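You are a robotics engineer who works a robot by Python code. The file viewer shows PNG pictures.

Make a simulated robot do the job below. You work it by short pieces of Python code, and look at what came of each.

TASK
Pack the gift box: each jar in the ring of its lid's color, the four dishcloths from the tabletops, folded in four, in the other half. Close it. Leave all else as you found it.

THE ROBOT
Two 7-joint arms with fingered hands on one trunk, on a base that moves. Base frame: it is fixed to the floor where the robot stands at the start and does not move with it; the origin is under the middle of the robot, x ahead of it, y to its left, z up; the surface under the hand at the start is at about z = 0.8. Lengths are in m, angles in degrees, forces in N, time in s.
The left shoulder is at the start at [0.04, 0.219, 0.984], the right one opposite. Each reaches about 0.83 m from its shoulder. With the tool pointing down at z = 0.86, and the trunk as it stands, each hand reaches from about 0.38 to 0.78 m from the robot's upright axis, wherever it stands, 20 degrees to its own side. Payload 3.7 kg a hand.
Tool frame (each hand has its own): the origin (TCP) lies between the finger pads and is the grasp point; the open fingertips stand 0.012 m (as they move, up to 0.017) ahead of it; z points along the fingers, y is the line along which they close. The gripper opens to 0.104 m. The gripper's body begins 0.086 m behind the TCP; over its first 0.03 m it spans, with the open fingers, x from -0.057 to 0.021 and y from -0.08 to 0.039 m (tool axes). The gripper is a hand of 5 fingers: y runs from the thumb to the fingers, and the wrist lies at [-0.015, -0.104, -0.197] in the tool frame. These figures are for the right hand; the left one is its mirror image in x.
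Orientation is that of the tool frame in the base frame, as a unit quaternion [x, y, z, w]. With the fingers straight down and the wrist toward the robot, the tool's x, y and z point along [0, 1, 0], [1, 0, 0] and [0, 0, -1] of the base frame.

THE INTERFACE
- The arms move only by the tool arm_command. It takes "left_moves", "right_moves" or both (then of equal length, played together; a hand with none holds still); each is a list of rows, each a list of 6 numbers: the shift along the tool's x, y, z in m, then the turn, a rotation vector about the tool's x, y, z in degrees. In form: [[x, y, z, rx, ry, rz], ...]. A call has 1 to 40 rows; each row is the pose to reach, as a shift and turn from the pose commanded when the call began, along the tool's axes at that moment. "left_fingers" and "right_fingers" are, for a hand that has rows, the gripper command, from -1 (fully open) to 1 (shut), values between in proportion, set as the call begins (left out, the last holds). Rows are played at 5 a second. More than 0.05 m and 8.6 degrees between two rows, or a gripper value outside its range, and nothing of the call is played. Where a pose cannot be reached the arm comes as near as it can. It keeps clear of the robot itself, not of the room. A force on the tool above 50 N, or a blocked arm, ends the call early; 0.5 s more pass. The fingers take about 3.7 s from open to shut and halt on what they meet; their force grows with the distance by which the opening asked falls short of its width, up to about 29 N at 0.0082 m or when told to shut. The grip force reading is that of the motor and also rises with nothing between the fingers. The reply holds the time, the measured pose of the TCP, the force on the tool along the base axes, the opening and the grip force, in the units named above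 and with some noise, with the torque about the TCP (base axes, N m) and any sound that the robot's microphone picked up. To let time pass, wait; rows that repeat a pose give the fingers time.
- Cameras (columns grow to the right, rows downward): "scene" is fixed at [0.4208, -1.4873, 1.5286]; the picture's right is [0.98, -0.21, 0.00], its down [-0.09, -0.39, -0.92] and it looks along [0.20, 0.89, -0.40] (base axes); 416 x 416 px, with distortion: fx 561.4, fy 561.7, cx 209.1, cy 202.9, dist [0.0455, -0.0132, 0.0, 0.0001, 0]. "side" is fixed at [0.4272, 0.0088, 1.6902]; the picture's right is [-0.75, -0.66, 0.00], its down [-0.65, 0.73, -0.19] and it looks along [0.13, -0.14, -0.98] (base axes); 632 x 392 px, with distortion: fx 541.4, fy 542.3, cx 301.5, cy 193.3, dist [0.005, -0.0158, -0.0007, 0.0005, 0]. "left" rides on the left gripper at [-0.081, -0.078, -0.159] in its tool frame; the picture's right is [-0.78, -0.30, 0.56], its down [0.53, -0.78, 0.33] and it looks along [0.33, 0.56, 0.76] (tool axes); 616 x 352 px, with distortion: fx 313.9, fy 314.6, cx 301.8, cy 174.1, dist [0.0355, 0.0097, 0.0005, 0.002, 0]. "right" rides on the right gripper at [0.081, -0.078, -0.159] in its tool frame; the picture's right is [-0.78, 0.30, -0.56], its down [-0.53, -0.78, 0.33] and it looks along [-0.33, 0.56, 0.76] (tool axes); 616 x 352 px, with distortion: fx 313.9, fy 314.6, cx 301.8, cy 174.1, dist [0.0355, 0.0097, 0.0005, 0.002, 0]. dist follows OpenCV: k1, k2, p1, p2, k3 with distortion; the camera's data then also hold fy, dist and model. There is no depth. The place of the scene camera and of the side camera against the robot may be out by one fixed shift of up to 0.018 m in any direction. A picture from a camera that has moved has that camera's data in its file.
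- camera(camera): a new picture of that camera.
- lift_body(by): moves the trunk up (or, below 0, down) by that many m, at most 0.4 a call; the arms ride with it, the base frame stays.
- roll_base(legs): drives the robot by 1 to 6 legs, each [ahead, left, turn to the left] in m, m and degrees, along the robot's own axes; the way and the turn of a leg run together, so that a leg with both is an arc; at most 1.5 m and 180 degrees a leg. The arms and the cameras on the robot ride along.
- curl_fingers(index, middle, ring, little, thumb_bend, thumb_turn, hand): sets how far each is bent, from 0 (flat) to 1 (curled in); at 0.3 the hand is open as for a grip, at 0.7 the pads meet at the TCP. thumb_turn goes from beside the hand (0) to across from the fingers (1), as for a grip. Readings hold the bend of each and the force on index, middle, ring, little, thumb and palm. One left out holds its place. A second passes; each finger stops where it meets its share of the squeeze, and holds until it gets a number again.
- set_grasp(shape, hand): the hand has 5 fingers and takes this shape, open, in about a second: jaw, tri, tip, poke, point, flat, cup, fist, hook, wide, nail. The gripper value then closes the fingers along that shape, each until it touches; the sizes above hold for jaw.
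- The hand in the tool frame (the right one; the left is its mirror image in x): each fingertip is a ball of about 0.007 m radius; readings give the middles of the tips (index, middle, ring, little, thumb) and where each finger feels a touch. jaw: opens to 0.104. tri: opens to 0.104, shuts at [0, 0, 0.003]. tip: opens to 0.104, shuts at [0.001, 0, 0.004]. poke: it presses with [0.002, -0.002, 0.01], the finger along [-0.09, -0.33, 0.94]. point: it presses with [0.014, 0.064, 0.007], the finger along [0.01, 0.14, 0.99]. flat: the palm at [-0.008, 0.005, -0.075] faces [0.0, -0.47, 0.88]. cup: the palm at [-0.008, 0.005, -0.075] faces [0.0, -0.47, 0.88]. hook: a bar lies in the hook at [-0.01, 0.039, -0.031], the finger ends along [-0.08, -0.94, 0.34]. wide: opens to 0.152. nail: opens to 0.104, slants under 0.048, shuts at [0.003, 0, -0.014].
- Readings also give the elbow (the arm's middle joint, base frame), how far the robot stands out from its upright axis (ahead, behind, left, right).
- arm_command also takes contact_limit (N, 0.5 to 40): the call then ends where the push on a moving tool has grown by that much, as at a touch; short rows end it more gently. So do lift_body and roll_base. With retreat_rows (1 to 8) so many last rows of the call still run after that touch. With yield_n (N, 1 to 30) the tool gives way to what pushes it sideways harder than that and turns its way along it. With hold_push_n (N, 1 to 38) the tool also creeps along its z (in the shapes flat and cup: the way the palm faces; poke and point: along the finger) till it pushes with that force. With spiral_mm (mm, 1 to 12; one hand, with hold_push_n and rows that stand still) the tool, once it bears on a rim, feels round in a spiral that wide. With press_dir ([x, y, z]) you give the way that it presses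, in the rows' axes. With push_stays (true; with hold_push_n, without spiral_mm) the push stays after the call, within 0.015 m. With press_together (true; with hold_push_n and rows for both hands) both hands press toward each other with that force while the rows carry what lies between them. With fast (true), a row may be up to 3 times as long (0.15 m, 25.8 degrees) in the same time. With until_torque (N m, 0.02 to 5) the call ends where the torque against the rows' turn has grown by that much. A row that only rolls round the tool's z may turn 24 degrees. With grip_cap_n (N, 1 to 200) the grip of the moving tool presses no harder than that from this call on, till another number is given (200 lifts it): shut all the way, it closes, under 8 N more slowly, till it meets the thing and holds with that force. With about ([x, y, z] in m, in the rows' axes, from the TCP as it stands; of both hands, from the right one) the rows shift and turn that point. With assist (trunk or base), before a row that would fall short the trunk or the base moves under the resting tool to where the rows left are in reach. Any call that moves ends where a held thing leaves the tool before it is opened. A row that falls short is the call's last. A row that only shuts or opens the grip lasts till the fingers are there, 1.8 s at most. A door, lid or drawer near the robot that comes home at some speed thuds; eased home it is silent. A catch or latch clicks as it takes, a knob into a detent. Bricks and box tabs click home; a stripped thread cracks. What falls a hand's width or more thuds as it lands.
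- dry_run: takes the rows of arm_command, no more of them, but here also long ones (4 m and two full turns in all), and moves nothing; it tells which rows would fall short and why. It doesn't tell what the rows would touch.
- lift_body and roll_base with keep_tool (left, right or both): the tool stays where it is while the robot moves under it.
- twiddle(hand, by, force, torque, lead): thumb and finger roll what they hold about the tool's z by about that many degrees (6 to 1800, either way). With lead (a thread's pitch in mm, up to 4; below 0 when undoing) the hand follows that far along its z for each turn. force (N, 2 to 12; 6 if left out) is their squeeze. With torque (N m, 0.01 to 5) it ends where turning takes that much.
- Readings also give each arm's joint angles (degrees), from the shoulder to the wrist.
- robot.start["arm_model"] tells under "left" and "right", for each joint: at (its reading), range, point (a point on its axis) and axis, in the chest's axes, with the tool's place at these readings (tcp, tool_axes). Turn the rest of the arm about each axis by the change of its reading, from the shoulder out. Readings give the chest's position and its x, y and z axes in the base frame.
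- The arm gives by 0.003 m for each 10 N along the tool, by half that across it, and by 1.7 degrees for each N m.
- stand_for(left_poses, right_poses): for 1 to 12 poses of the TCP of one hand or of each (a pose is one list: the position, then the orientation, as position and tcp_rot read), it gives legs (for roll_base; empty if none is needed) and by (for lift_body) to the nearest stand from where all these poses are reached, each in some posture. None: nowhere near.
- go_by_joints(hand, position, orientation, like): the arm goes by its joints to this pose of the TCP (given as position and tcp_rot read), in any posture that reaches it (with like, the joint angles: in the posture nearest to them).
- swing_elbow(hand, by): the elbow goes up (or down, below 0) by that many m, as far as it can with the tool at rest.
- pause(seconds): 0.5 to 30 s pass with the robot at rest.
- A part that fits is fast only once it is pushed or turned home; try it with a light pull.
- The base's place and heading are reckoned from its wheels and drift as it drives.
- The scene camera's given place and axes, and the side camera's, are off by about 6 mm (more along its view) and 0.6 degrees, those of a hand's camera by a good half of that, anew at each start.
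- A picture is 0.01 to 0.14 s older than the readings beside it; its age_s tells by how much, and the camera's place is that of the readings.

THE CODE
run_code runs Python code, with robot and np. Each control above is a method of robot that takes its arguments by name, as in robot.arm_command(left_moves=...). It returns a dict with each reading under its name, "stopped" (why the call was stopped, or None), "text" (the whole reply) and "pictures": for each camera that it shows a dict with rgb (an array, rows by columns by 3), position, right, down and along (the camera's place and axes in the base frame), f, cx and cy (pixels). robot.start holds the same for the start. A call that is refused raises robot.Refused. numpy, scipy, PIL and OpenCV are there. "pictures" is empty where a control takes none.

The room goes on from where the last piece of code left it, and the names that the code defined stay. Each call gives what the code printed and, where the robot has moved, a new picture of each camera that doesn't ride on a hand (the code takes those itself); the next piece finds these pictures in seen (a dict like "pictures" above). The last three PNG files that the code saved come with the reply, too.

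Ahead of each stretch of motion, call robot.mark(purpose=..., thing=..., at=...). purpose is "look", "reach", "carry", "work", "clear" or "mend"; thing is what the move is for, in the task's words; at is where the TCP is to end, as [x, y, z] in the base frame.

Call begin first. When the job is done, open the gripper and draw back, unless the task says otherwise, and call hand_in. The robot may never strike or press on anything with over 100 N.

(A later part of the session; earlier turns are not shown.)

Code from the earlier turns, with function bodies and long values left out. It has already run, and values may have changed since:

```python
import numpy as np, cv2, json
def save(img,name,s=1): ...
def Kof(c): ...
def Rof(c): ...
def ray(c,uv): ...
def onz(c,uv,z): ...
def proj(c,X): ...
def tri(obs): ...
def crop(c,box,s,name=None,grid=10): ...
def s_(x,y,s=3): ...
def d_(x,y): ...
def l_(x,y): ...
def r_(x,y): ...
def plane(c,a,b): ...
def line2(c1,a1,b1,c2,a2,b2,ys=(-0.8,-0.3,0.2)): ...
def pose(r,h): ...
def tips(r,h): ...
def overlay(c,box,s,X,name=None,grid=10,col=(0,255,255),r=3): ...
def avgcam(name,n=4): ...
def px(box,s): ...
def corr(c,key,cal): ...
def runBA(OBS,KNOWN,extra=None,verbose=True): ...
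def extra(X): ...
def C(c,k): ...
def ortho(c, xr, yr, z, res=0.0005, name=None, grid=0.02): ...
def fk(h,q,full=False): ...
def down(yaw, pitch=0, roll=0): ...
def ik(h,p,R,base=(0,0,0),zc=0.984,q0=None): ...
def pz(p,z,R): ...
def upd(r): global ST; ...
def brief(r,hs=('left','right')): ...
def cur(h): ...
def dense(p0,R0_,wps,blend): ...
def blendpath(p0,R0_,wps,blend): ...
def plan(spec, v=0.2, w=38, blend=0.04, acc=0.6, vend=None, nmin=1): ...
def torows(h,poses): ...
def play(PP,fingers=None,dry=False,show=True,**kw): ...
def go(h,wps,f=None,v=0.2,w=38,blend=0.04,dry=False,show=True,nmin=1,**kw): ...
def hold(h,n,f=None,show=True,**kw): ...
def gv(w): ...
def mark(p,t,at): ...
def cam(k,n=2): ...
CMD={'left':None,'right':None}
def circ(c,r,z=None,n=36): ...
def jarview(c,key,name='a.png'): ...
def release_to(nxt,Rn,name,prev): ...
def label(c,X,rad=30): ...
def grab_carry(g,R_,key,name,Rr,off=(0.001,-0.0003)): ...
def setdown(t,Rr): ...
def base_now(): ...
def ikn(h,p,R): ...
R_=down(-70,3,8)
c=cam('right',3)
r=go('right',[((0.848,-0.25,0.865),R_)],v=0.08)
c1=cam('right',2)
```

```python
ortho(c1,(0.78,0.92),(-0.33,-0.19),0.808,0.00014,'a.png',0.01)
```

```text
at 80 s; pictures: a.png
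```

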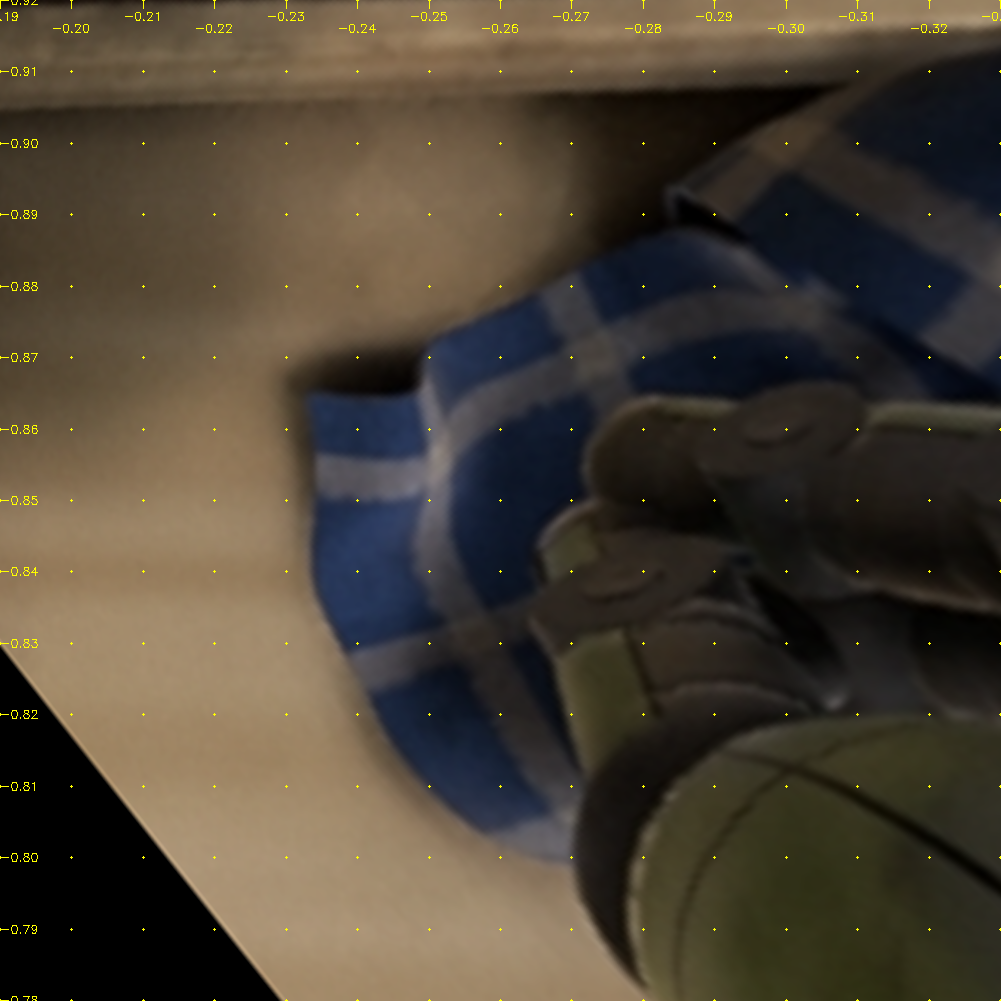

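```python
R_=down(-62,2,1)
print(ikn('right',(0.851,-0.256,0.818),R_))
mark('mend','blue dishcloth',[0.851,-0.256,0.818])
r=go('right',[((0.849,-0.250,0.842),R_)],f=gv(0.034),v=0.04,show=False,nmin=5)
r=go('right',[((0.851,-0.256,0.828),R_),((0.851,-0.256,0.810),R_)],v=0.05,blend=0.005,contact_limit=3)
r=hold('right',3,hold_push_n=6);CMD['right']=None
print(tips(r,'right'),r['right_fingertips'])
ca=cam('right',2)
r=hold('right',6,f=1,hold_push_n=6);CMD['right']=None
print(r['right_fingertips'])
c1=cam('right',2)
save(np.hstack([crop(ca,(200,130,400,330),4,None,20),crop(c1,(200,130,400,330),4,None,20)]),'a.png')
```

```text
(array([  85.,   11.,  -99.,   33., -124.,   79.,  -88.]), 0.0, array([ 0.51, -0.26,  1.06]))
t 82.9 stopped: stopped in row 4 (right hand): the force on the tool changed by as much as was asked; the commanded pose now lies on the row's line, as far along as the tool got base [0.1549, -0.0025, -0.2] chest z 1.0833
  right [ 0.851  -0.2556  0.8193] yaw -61.6 z [ 0.03 -0.02 -1.  ] F [0.0, 0.1, 2.1] w 0.033 gf 0.0 [0.1, 0.0, 0.1, 0.0, 2.0, 0.0] 
     q [86.0, 11.5, -99.4, 35.2, -123.2, 78.9, -87.1] elb [0.5059, -0.2651, 1.059]
  >> right joints allow a turn about the tool's z of: [0.0, -70.0]
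  >> stops so far: 1
  >> stopped in row 4 (right hand): the force on the tool changed by as much as was asked; the commanded pose now lies on the row's line, as far along as the tool got
t 84.0 stopped: None base [0.1549, -0.0025, -0.2] chest z 1.0833
  right [ 0.8511 -0.2553  0.8177] yaw -61.8 z [ 0.03 -0.01 -1.  ] F [-0.5, 0.7, 4.5] w 0.0327 gf 6.1 [0.0, 0.0, 0.1, 0.1, 3.1, 0.0] 
     q [85.8, 11.2, -99.4, 34.5, -123.2, 78.5, -87.3] elb [0.506, -0.2639, 1.0581]
  >> right joints allow a turn about the tool's z of: [0.0, -70.0]
  >> stops so far: 1
[[ 0.8685 -0.2707  0.8136]
 [ 0.8547 -0.2775  0.8148]
 [ 0.8243 -0.2612  0.8738]
 [ 0.8133 -0.2647  0.8806]
 [ 0.8411 -0.237   0.8143]] [[0.0079, 0.0217, 0.0049], [-0.0074, 0.0212, 0.0033], [-0.0252, -0.0059, -0.0569], [-0.0364, -0.0078, -0.064], [-0.0002, -0.0209, 0.0028]]
t 86.8 stopped: None base [0.1549, -0.0025, -0.2] chest z 1.0833
  right [ 0.8508 -0.2567  0.8176] yaw -61.9 z [ 0.04 -0.02 -1.  ] F [-0.9, -0.8, 6.6] w 0.0007 gf 28.9 [0.1, 0.1, 0.1, 0.0, 0.1, 0.0] 
     q [85.8, 11.4, -99.6, 34.8, -123.5, 78.6, -87.0] elb [0.506, -0.2648, 1.0579]
  >> right joints allow a turn about the tool's z of: [0.0, -70.0]
  >> stops so far: 1
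[[0.0097, 0.0059, 0.0041], [-0.0083, 0.006, 0.0025], [-0.025, -0.0041, -0.0653], [-0.0374, -0.005, -0.0704], [0.0031, 0.0031, -0.0027]]
at 87 s; pictures: scene, side, a.png
```

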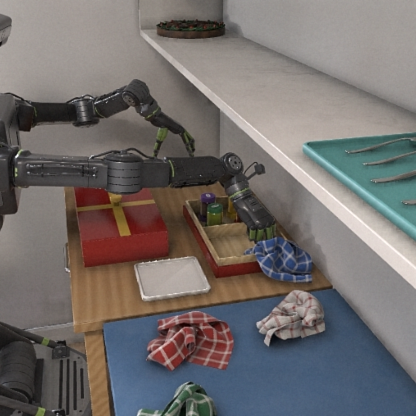

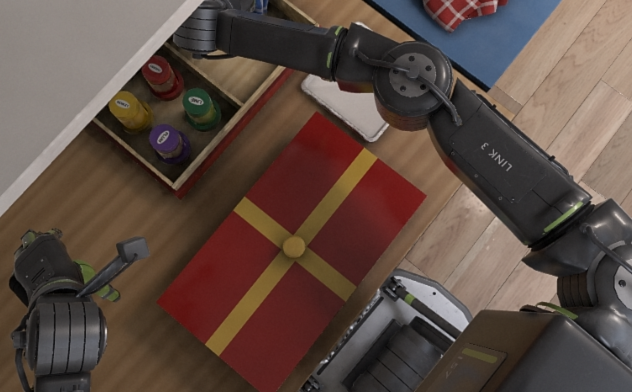

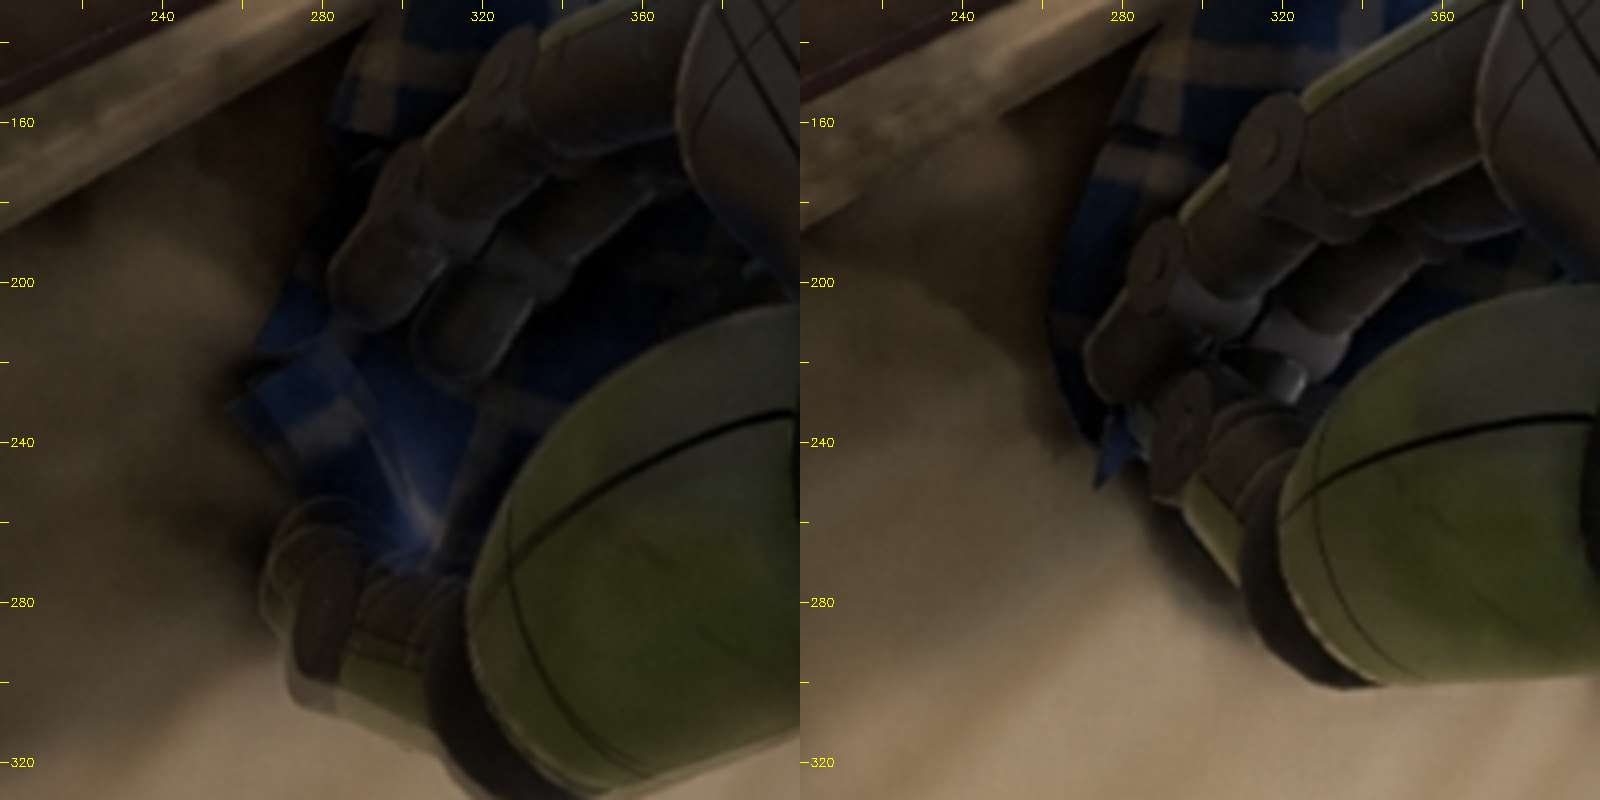

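```python
mark('carry','blue dishcloth',[0.83,-0.28,0.92])
r=go('right',[((0.848,-0.258,0.86),R_),((0.83,-0.28,0.91),down(-50))],v=0.1)
print(r['right_fingertips'])
c1=cam('right',2)
crop(c1,(130,90,430,352),4,'a.png',20)
crop(cam('scene',3),(215,170,335,300),8,'b.png')
```

```text
t 87.8 stopped: stopped in row 3 (right hand): the held thing left the tool; the commanded pose is now the measured one base [0.1549, -0.0025, -0.2] chest z 1.0835
  right [ 0.8464 -0.2608  0.8581] yaw -60.8 z [ 0.02 -0.02 -1.  ] F [0.5, 0.3, -0.3] w 0.0 gf 26.7 [0.0, 0.0, 0.0, 0.0, 0.0, 0.0] 
     q [90.1, 15.0, -98.9, 41.3, -122.0, 82.7, -88.3] elb [0.5042, -0.2842, 1.0821]
  >> right joints allow a turn about the tool's z of: [10.0, -70.0]
  >> stops so far: 1
  >> stopped in row 3 (right hand): the held thing left the tool; the commanded pose is now the measured one
[[0.0072, -0.0005, 0.0014], [-0.01, -0.0064, -0.0026], [-0.025, -0.0041, -0.0653], [-0.0374, -0.005, -0.0704], [0.0002, 0.0109, -0.0046]]
at 88 s; pictures: scene, side, a.png, b.png
```

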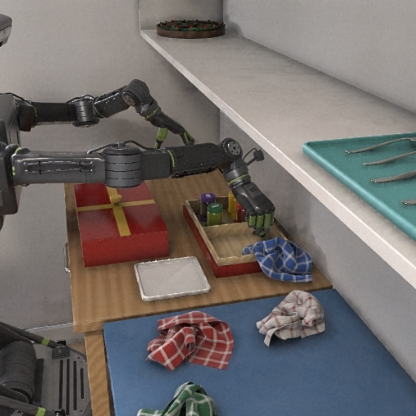

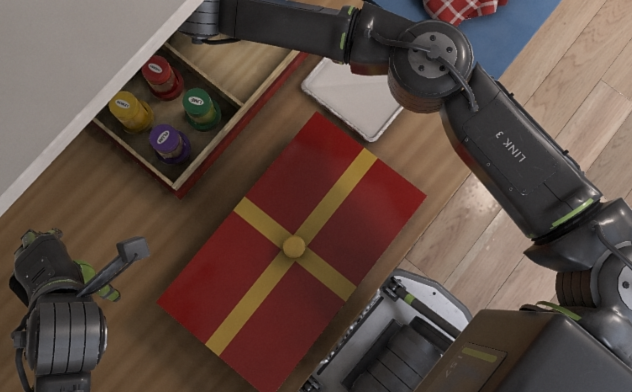

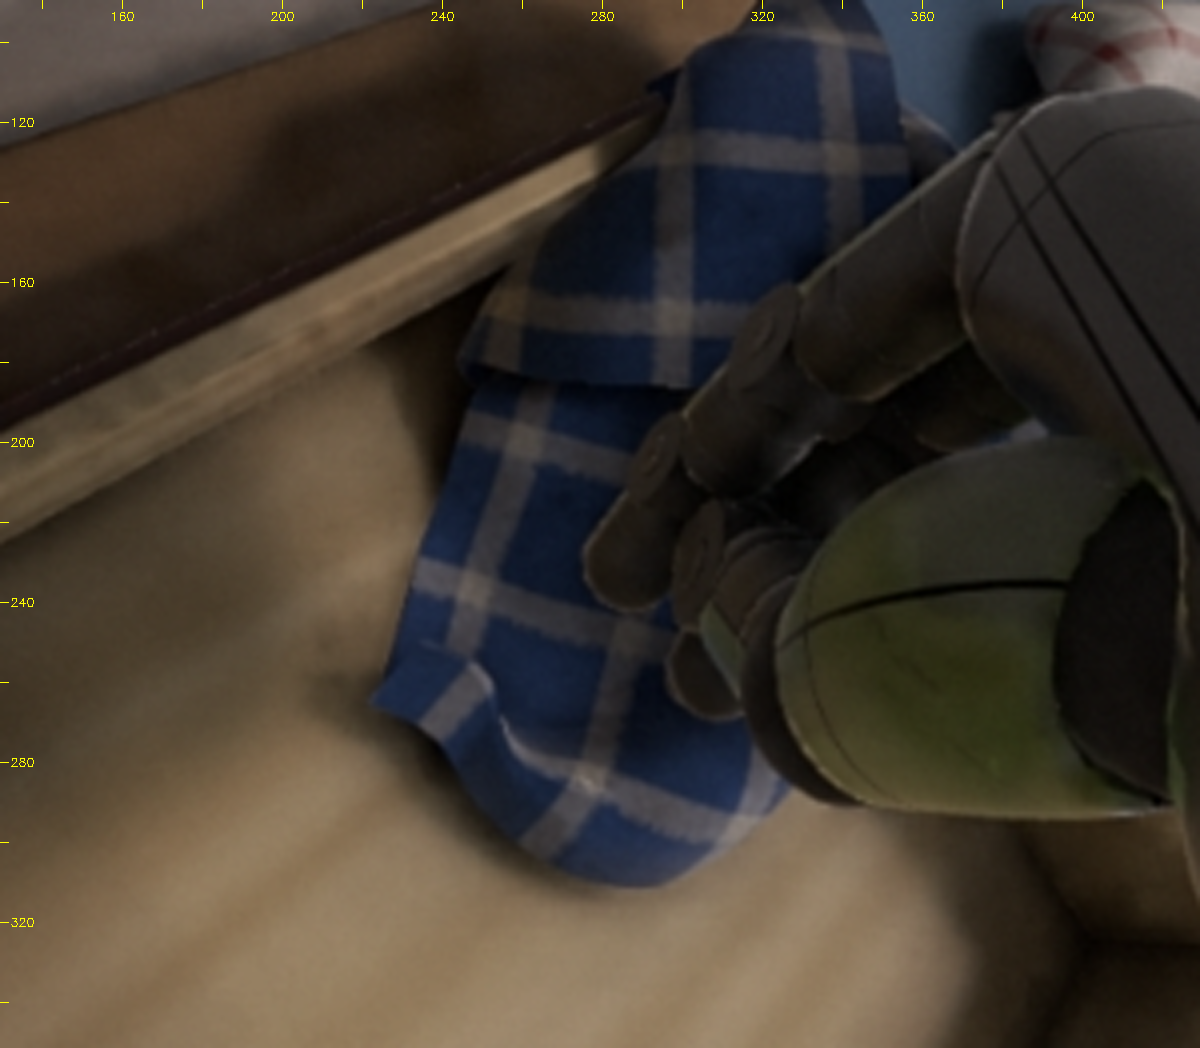

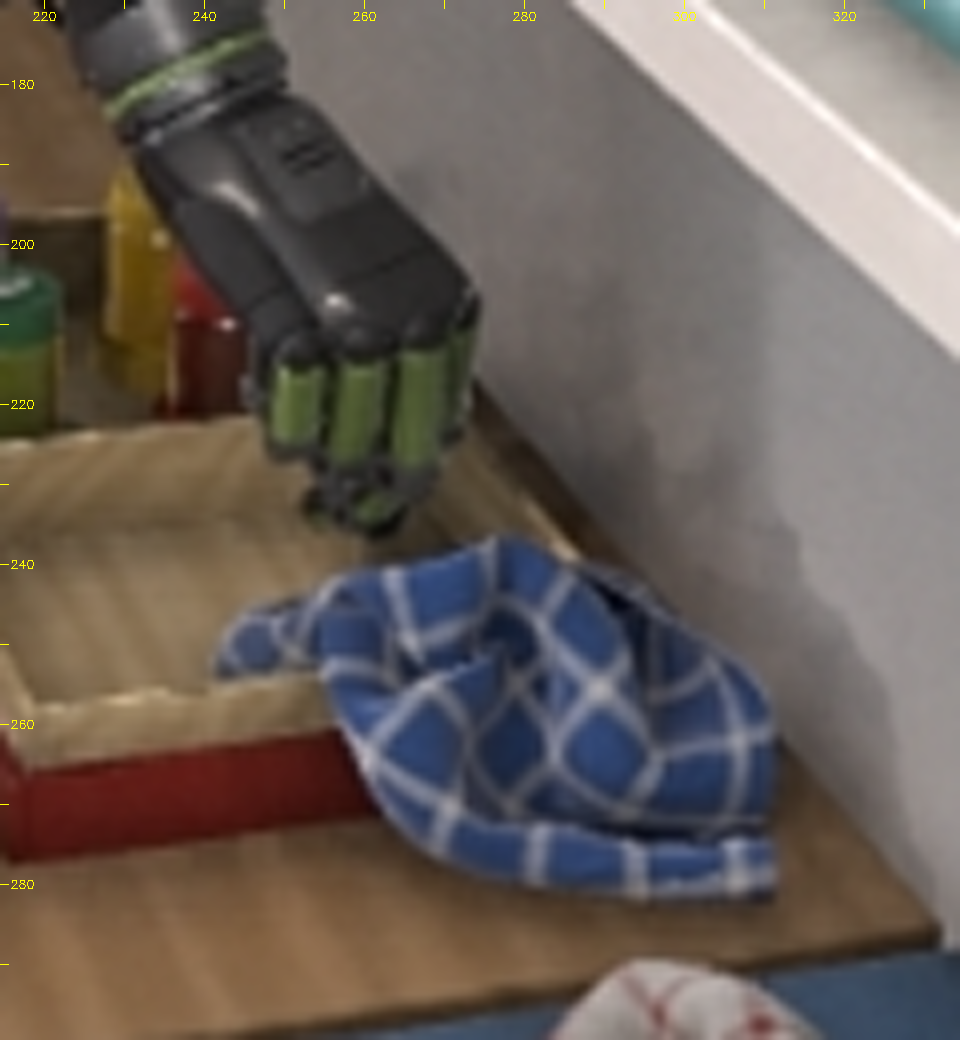

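```python
cA=c1
mark('mend','blue dishcloth',[0.835,-0.235,0.90])
r=go('right',[((0.835,-0.235,0.90),down(-60,1,1))],f=gv(0.04),v=0.08,show=False)
r=upd(robot.set_grasp(shape='jaw',hand='right'));brief(r,('right',))
cB=cam('right',3)
save(np.hstack([ortho(cA,(0.78,0.92),(-0.33,-0.19),0.808,0.00018,None,0.01),ortho(cB,(0.78,0.92),(-0.33,-0.19),0.808,0.00018,None,0.01)]),'a.png')
crop(cB,(150,90,400,352),4.5,'b.png',20)
```

```text
t 90.0 stopped: None base [0.1549, -0.0025, -0.2] chest z 1.0835
  right [ 0.8346 -0.235   0.8999] yaw -60.3 z [ 0.03 -0.01 -1.  ] F [0.0, 0.1, 0.1] w 0.1013 gf 0.0 [0.0, 0.0, 0.1, 0.1, 0.1, 0.0] 
     q [94.4, 15.6, -97.9, 47.8, -120.5, 88.6, -86.4] elb [0.502, -0.2881, 1.1051]
  >> stops so far: 1
at 90 s; pictures: scene, side, a.png, b.png
```

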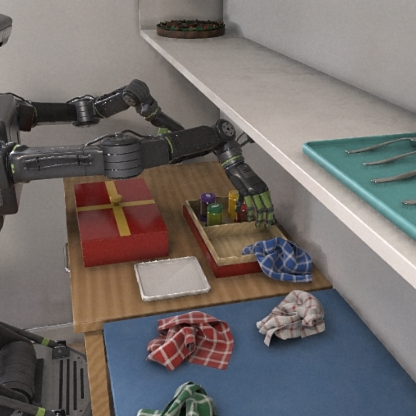

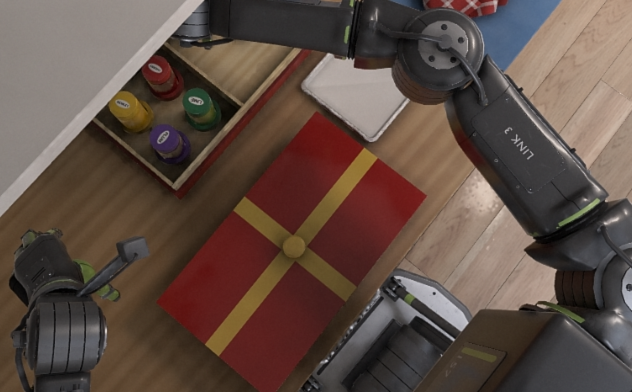

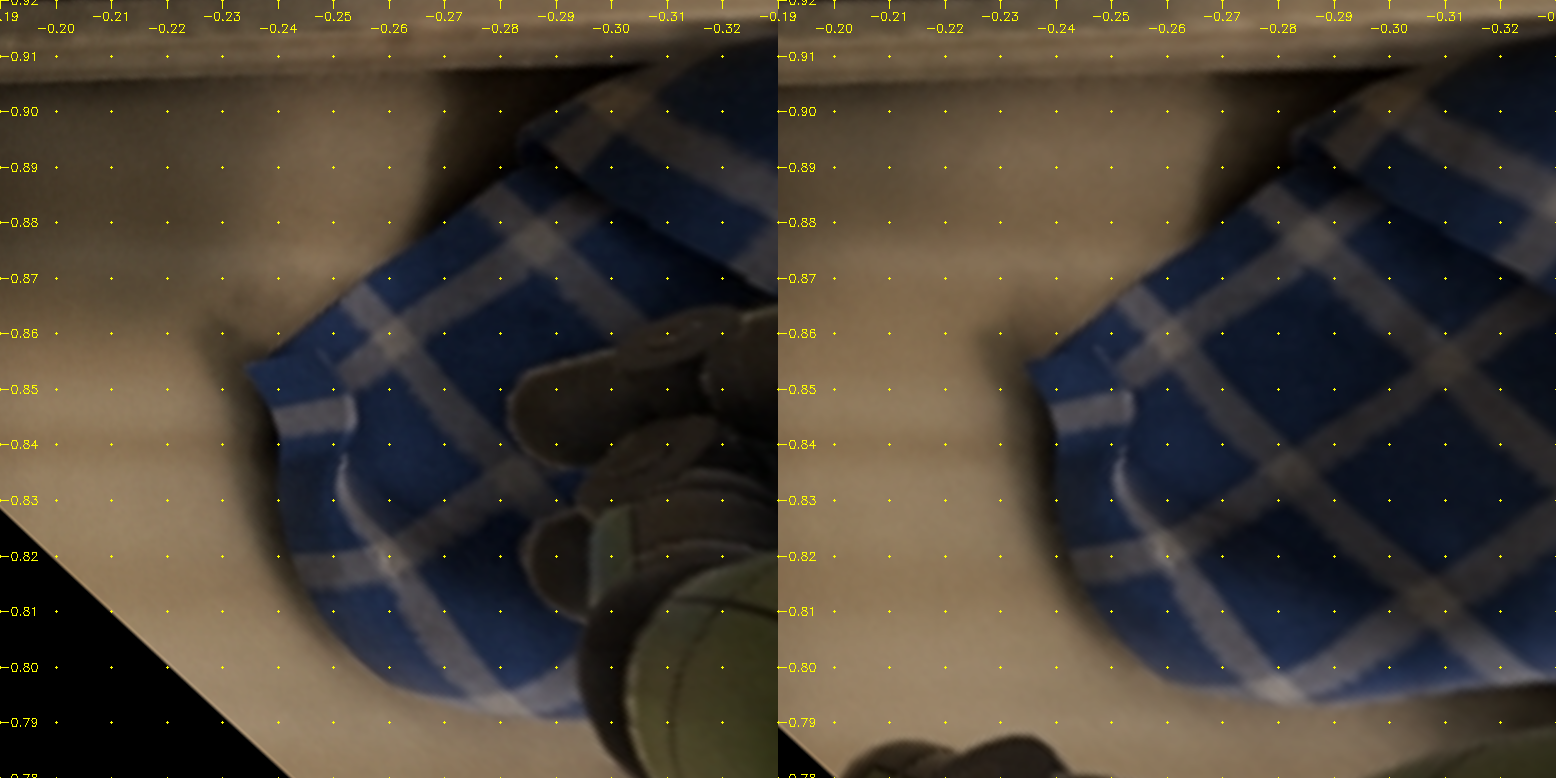

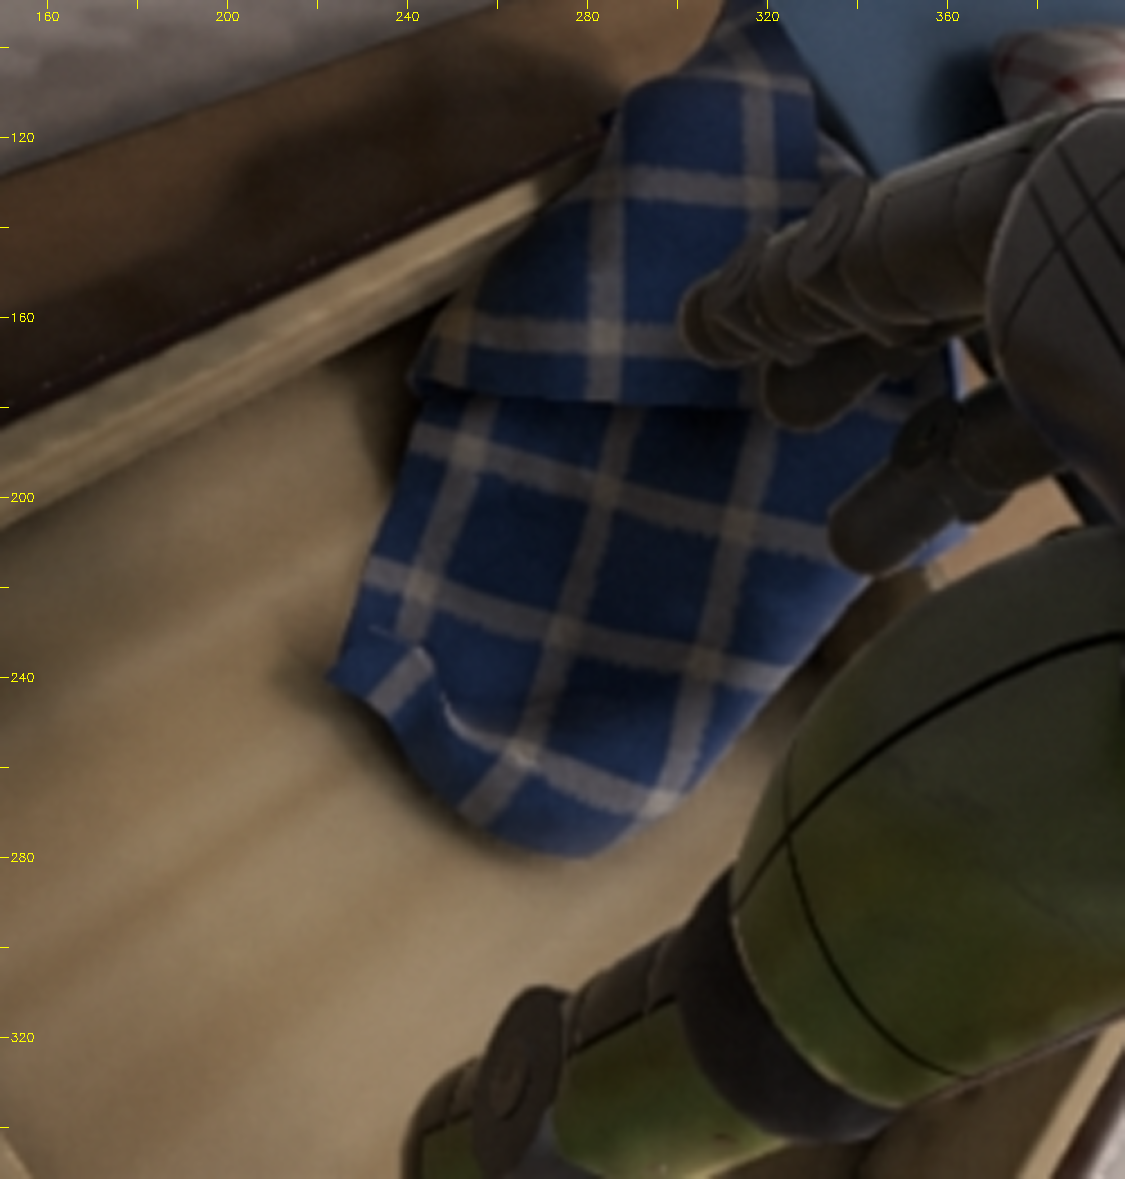

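```python
R_=down(-68,1,2)
tp=np.array([0.848,-0.254])
print(ikn('right',(*tp,0.818),R_))
mark('reach','blue dishcloth',[*tp,0.818])
r=go('right',[((0.843,-0.236,0.87),R_),((tp[0],tp[1]+0.004,0.834),R_)],f=gv(0.048),v=0.04,show=False)
r=go('right',[((*tp,0.826),R_),((*tp,0.810),R_)],v=0.05,blend=0.005,contact_limit=2.5)
print(tips(r,'right'),r['right_fingertips'])
ca=cam('right',1)
r=hold('right',8,f=1,hold_push_n=3,grip_cap_n=10);CMD['right']=None
print(r['right_fingertips'])
c1=cam('right',1)
save(np.hstack([crop(ca,(200,130,400,330),4,None,20),crop(c1,(200,130,400,330),4,None,20)]),'a.png')
```

```text
(array([  85.,    8.,  -99.,   29., -122.,   81.,  -84.]), 0.0, array([ 0.51, -0.25,  1.06]))
t 93.8 stopped: stopped in row 3 (right hand): the force on the tool changed by as much as was asked; the commanded pose now lies on the row's line, as far along as the tool got base [0.1549, -0.0025, -0.2] chest z 1.0835
  right [ 0.8482 -0.2536  0.8205] yaw -67.9 z [ 0.04 -0.   -1.  ] F [0.1, 0.0, 1.7] w 0.0475 gf 0.1 [0.0, 0.0, 0.0, 0.1, 0.1, 0.1] 
     q [86.0, 9.0, -99.6, 31.0, -121.8, 81.3, -83.5] elb [0.5069, -0.252, 1.0593]
  >> right joints allow a turn about the tool's z of: [0.0, -80.0]
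  >> stops so far: 1
  >> stopped in row 3 (right hand): the force on the tool changed by as much as was asked; the commanded pose now lies on the row's line, as far along as the tool got
[[ 0.8656 -0.2797  0.8166]
 [ 0.8505 -0.2867  0.8172]
 [ 0.8346 -0.2931  0.82  ]
 [ 0.8218 -0.3002  0.8315]
 [ 0.8365 -0.2235  0.8164]] [[0.0061, 0.0306, 0.0047], [-0.0105, 0.0315, 0.0035], [-0.0275, 0.0315, 0.0001], [-0.0416, 0.0334, -0.0119], [0.0004, -0.0324, 0.0035]]
t 97.6 stopped: None base [0.1549, -0.0025, -0.2] chest z 1.0836
  right [ 0.8482 -0.2537  0.8193] yaw -67.9 z [ 0.04 -0.   -1.  ] F [0.1, 0.0, 3.1] w 0.0 gf 10.5 [0.0, 0.1, 0.0, 0.1, 0.0, 0.0] 
     q [85.9, 8.7, -99.5, 30.3, -121.7, 80.9, -83.8] elb [0.508, -0.25, 1.058]
  >> right joints allow a turn about the tool's z of: [0.0, -80.0]
  >> stops so far: 1
[[0.0059, 0.0047, 0.005], [-0.0113, 0.0022, 0.0043], [-0.0274, 0.0004, -0.0005], [-0.0434, 0.0026, -0.0115], [-0.0024, -0.0097, 0.0045]]
at 98 s; pictures: scene, side, a.png
```

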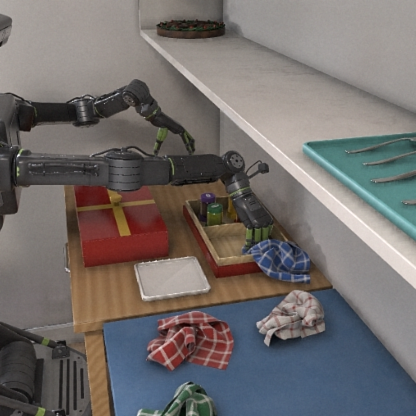

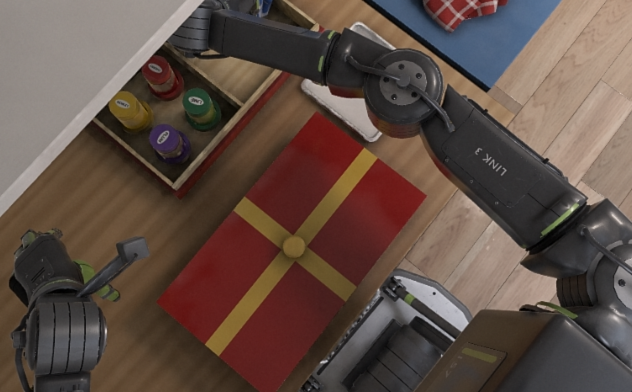

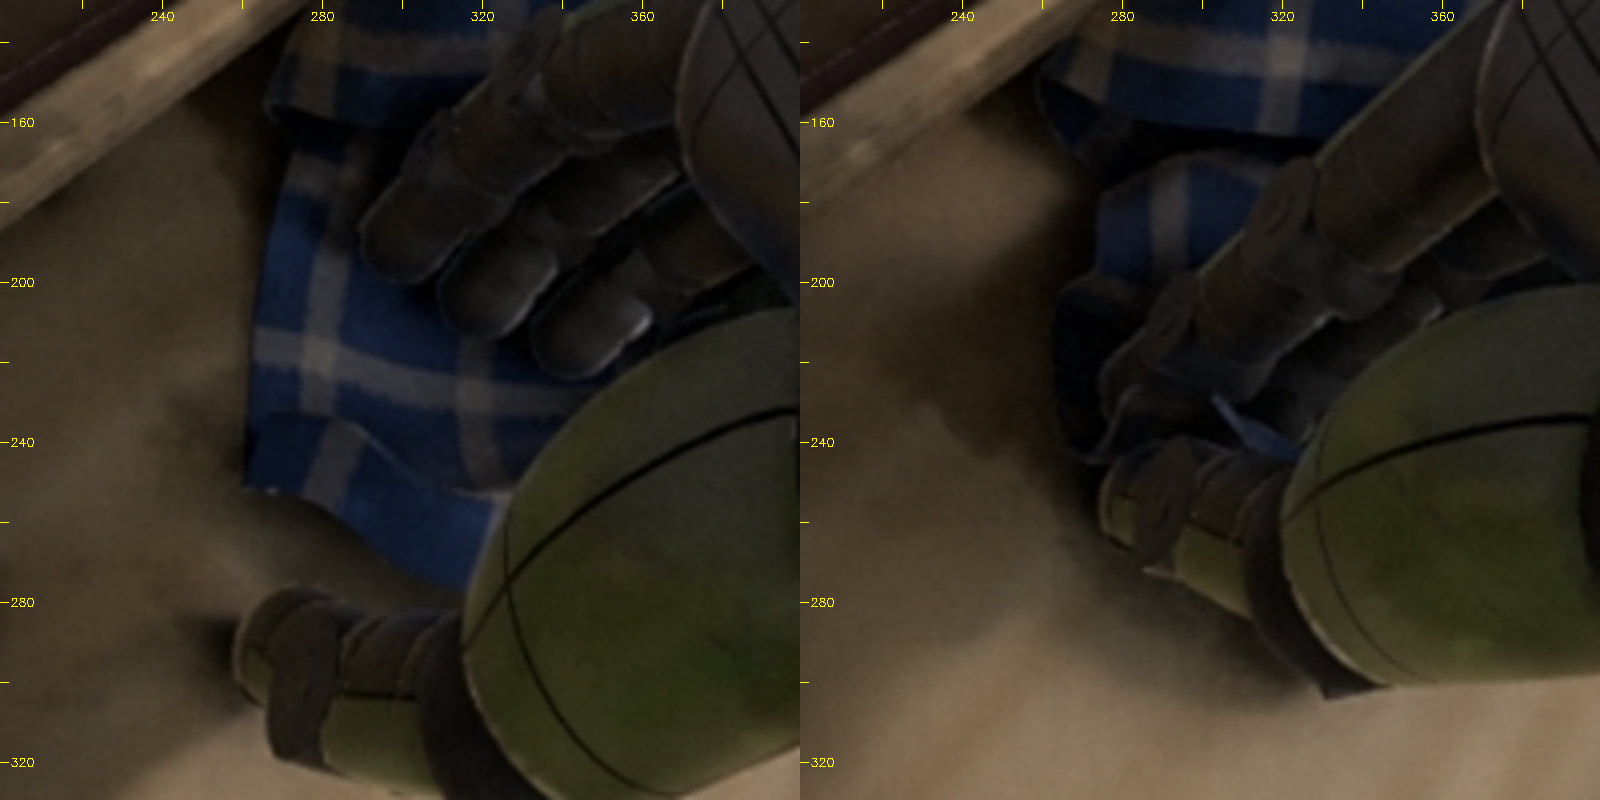

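```python
mark('carry','blue dishcloth',[0.82,-0.30,0.95])
r=go('right',[((0.846,-0.258,0.87),R_),((0.82,-0.31,0.95),down(-35))],v=0.12)
print(r['right_fingertips'])
c1=cam('right',2)
crop(c1,(130,90,430,352),4,'a.png',20)
crop(cam('scene',3),(215,150,335,300),7,'b.png')
```

```text
t 100.2 stopped: None base [0.1549, -0.0025, -0.2] chest z 1.0835
  right [ 0.8194 -0.3107  0.9484] yaw -35.2 z [ 0.  0. -1.] F [0.0, -0.1, 0.3] w 0.0 gf 10.0 [0.0, 0.1, 0.1, 0.0, 0.0, 0.1] 
     q [100.1, 35.6, -96.2, 65.4, -116.3, 77.4, -112.3] elb [0.4581, -0.3899, 1.1291]
  >> right joints allow a turn about the tool's z of: [50.0, -40.0]
  >> stops so far: 1
[[0.0059, 0.0047, 0.005], [-0.0114, 0.0017, 0.0049], [-0.0274, 0.0004, -0.0005], [-0.0434, 0.0026, -0.0115], [-0.0024, -0.0097, 0.0045]]
at 101 s; pictures: scene, side, a.png, b.png
```

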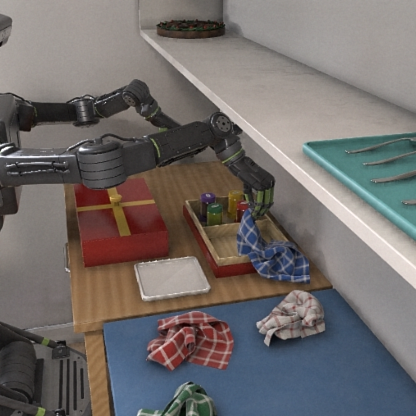

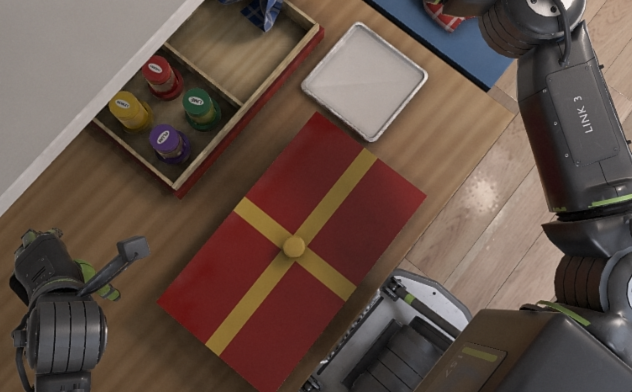

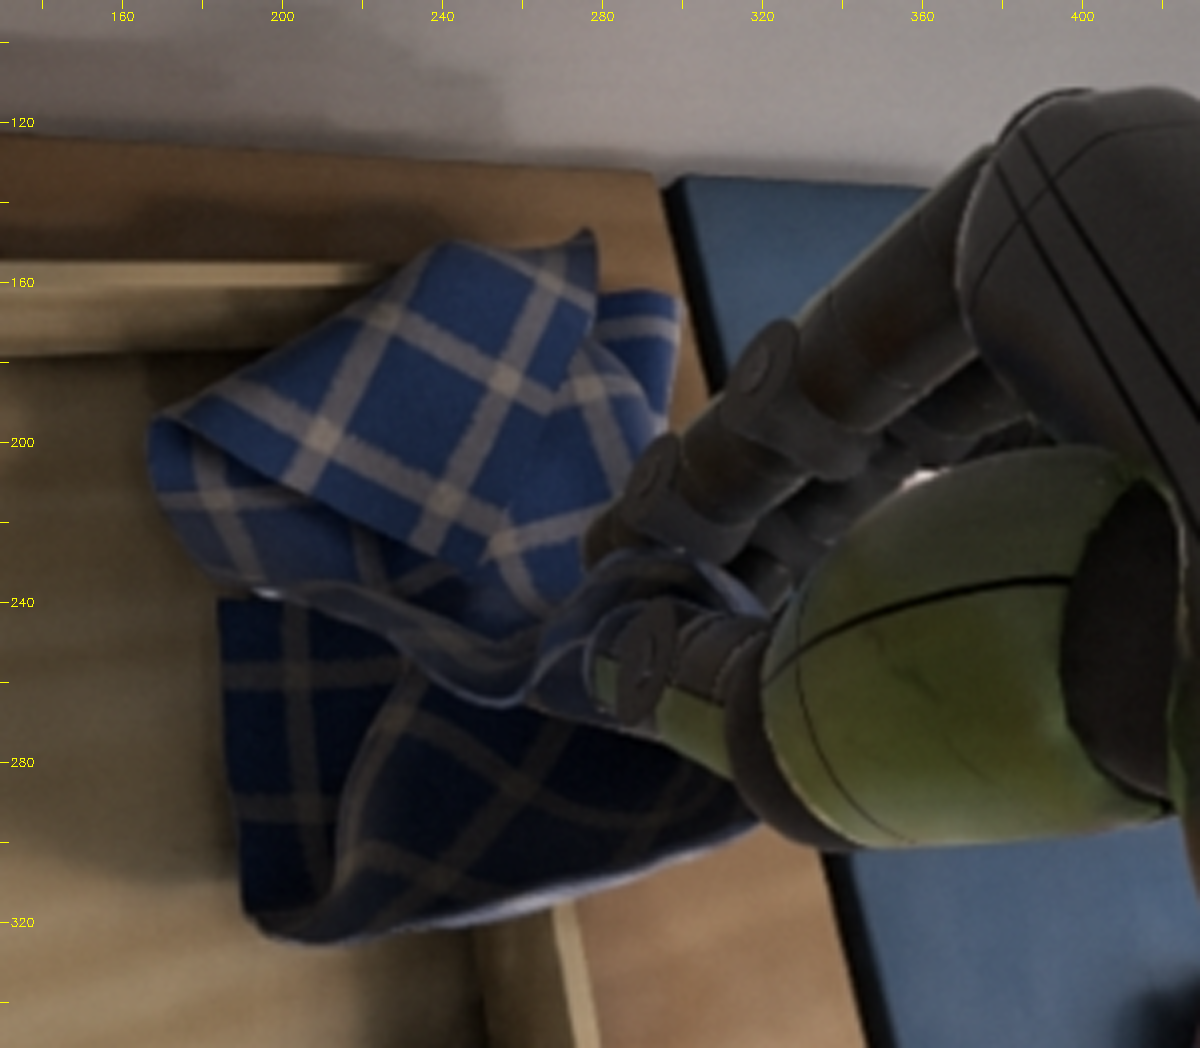

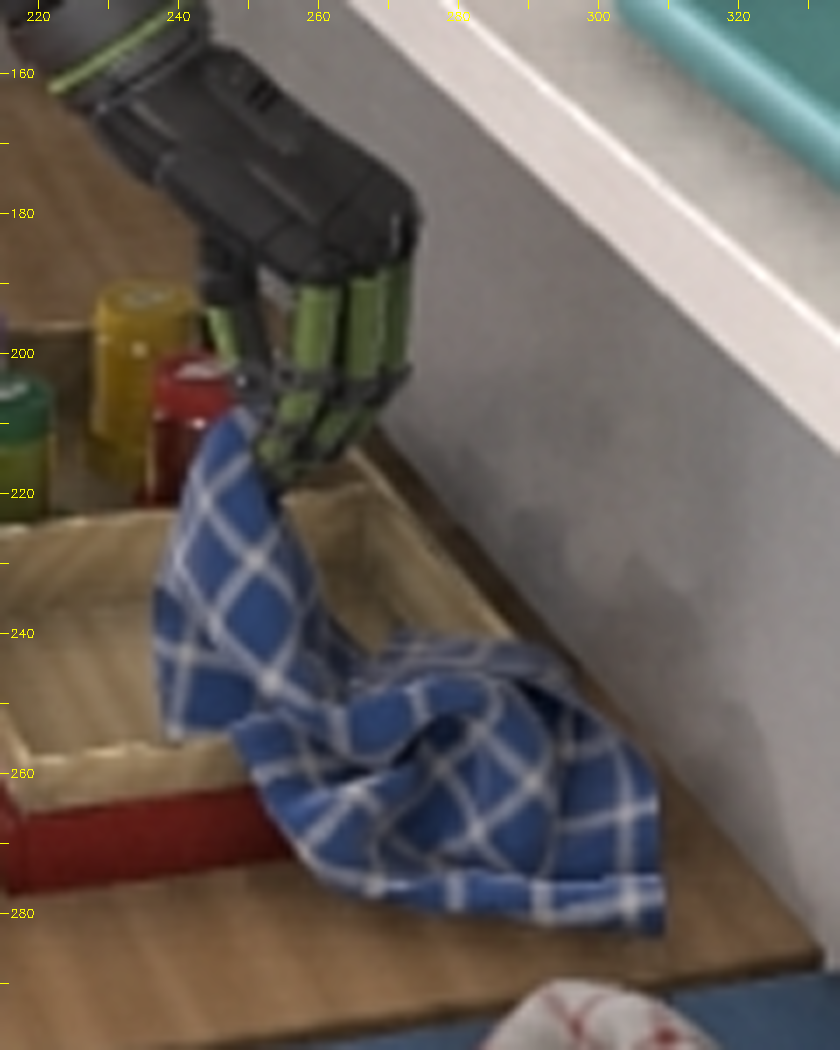

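```python
mark('carry','blue dishcloth',[0.60,-0.50,1.17])
W=[((0.66,-0.42,1.0),down(-30,15)),((0.60,-0.50,1.17),down(-30,25))]
go('right',W,blend=0.06,dry=True)
r=go('right',W,blend=0.06)
c1=cam('right',2);save(c1['rgb'],'a.png',2.3)
S1=cam('scene',3);save(S1['rgb'],'b.png',3)
```

```text
12 every row is in reach
right fingertips at the last pose, as now bent (base frame): [[0.607, -0.496, 1.166], [0.597, -0.51, 1.165], [0.585, -0.522, 1.168], [0.574, -0.534, 1.18], [0.592, -0.497, 1.161]]
t 104.2 stopped: None base [0.1549, -0.0025, -0.2] chest z 1.0833
  right [ 0.5982 -0.5005  1.1679] yaw -30.1 z [ 0.37 -0.22 -0.9 ] F [0.6, -0.2, 0.0] w 0.0 gf 9.7 [0.1, 0.1, 0.0, 0.0, 0.0, 0.1] 
     q [122.6, 83.3, -79.7, 109.8, -121.7, 89.4, -134.9] elb [0.238, -0.5339, 1.1181]
  >> right joints allow a turn about the tool's z of: [120.0, -30.0]
  >> stops so far: 1
at 105 s; pictures: scene, side, a.png, b.png
```

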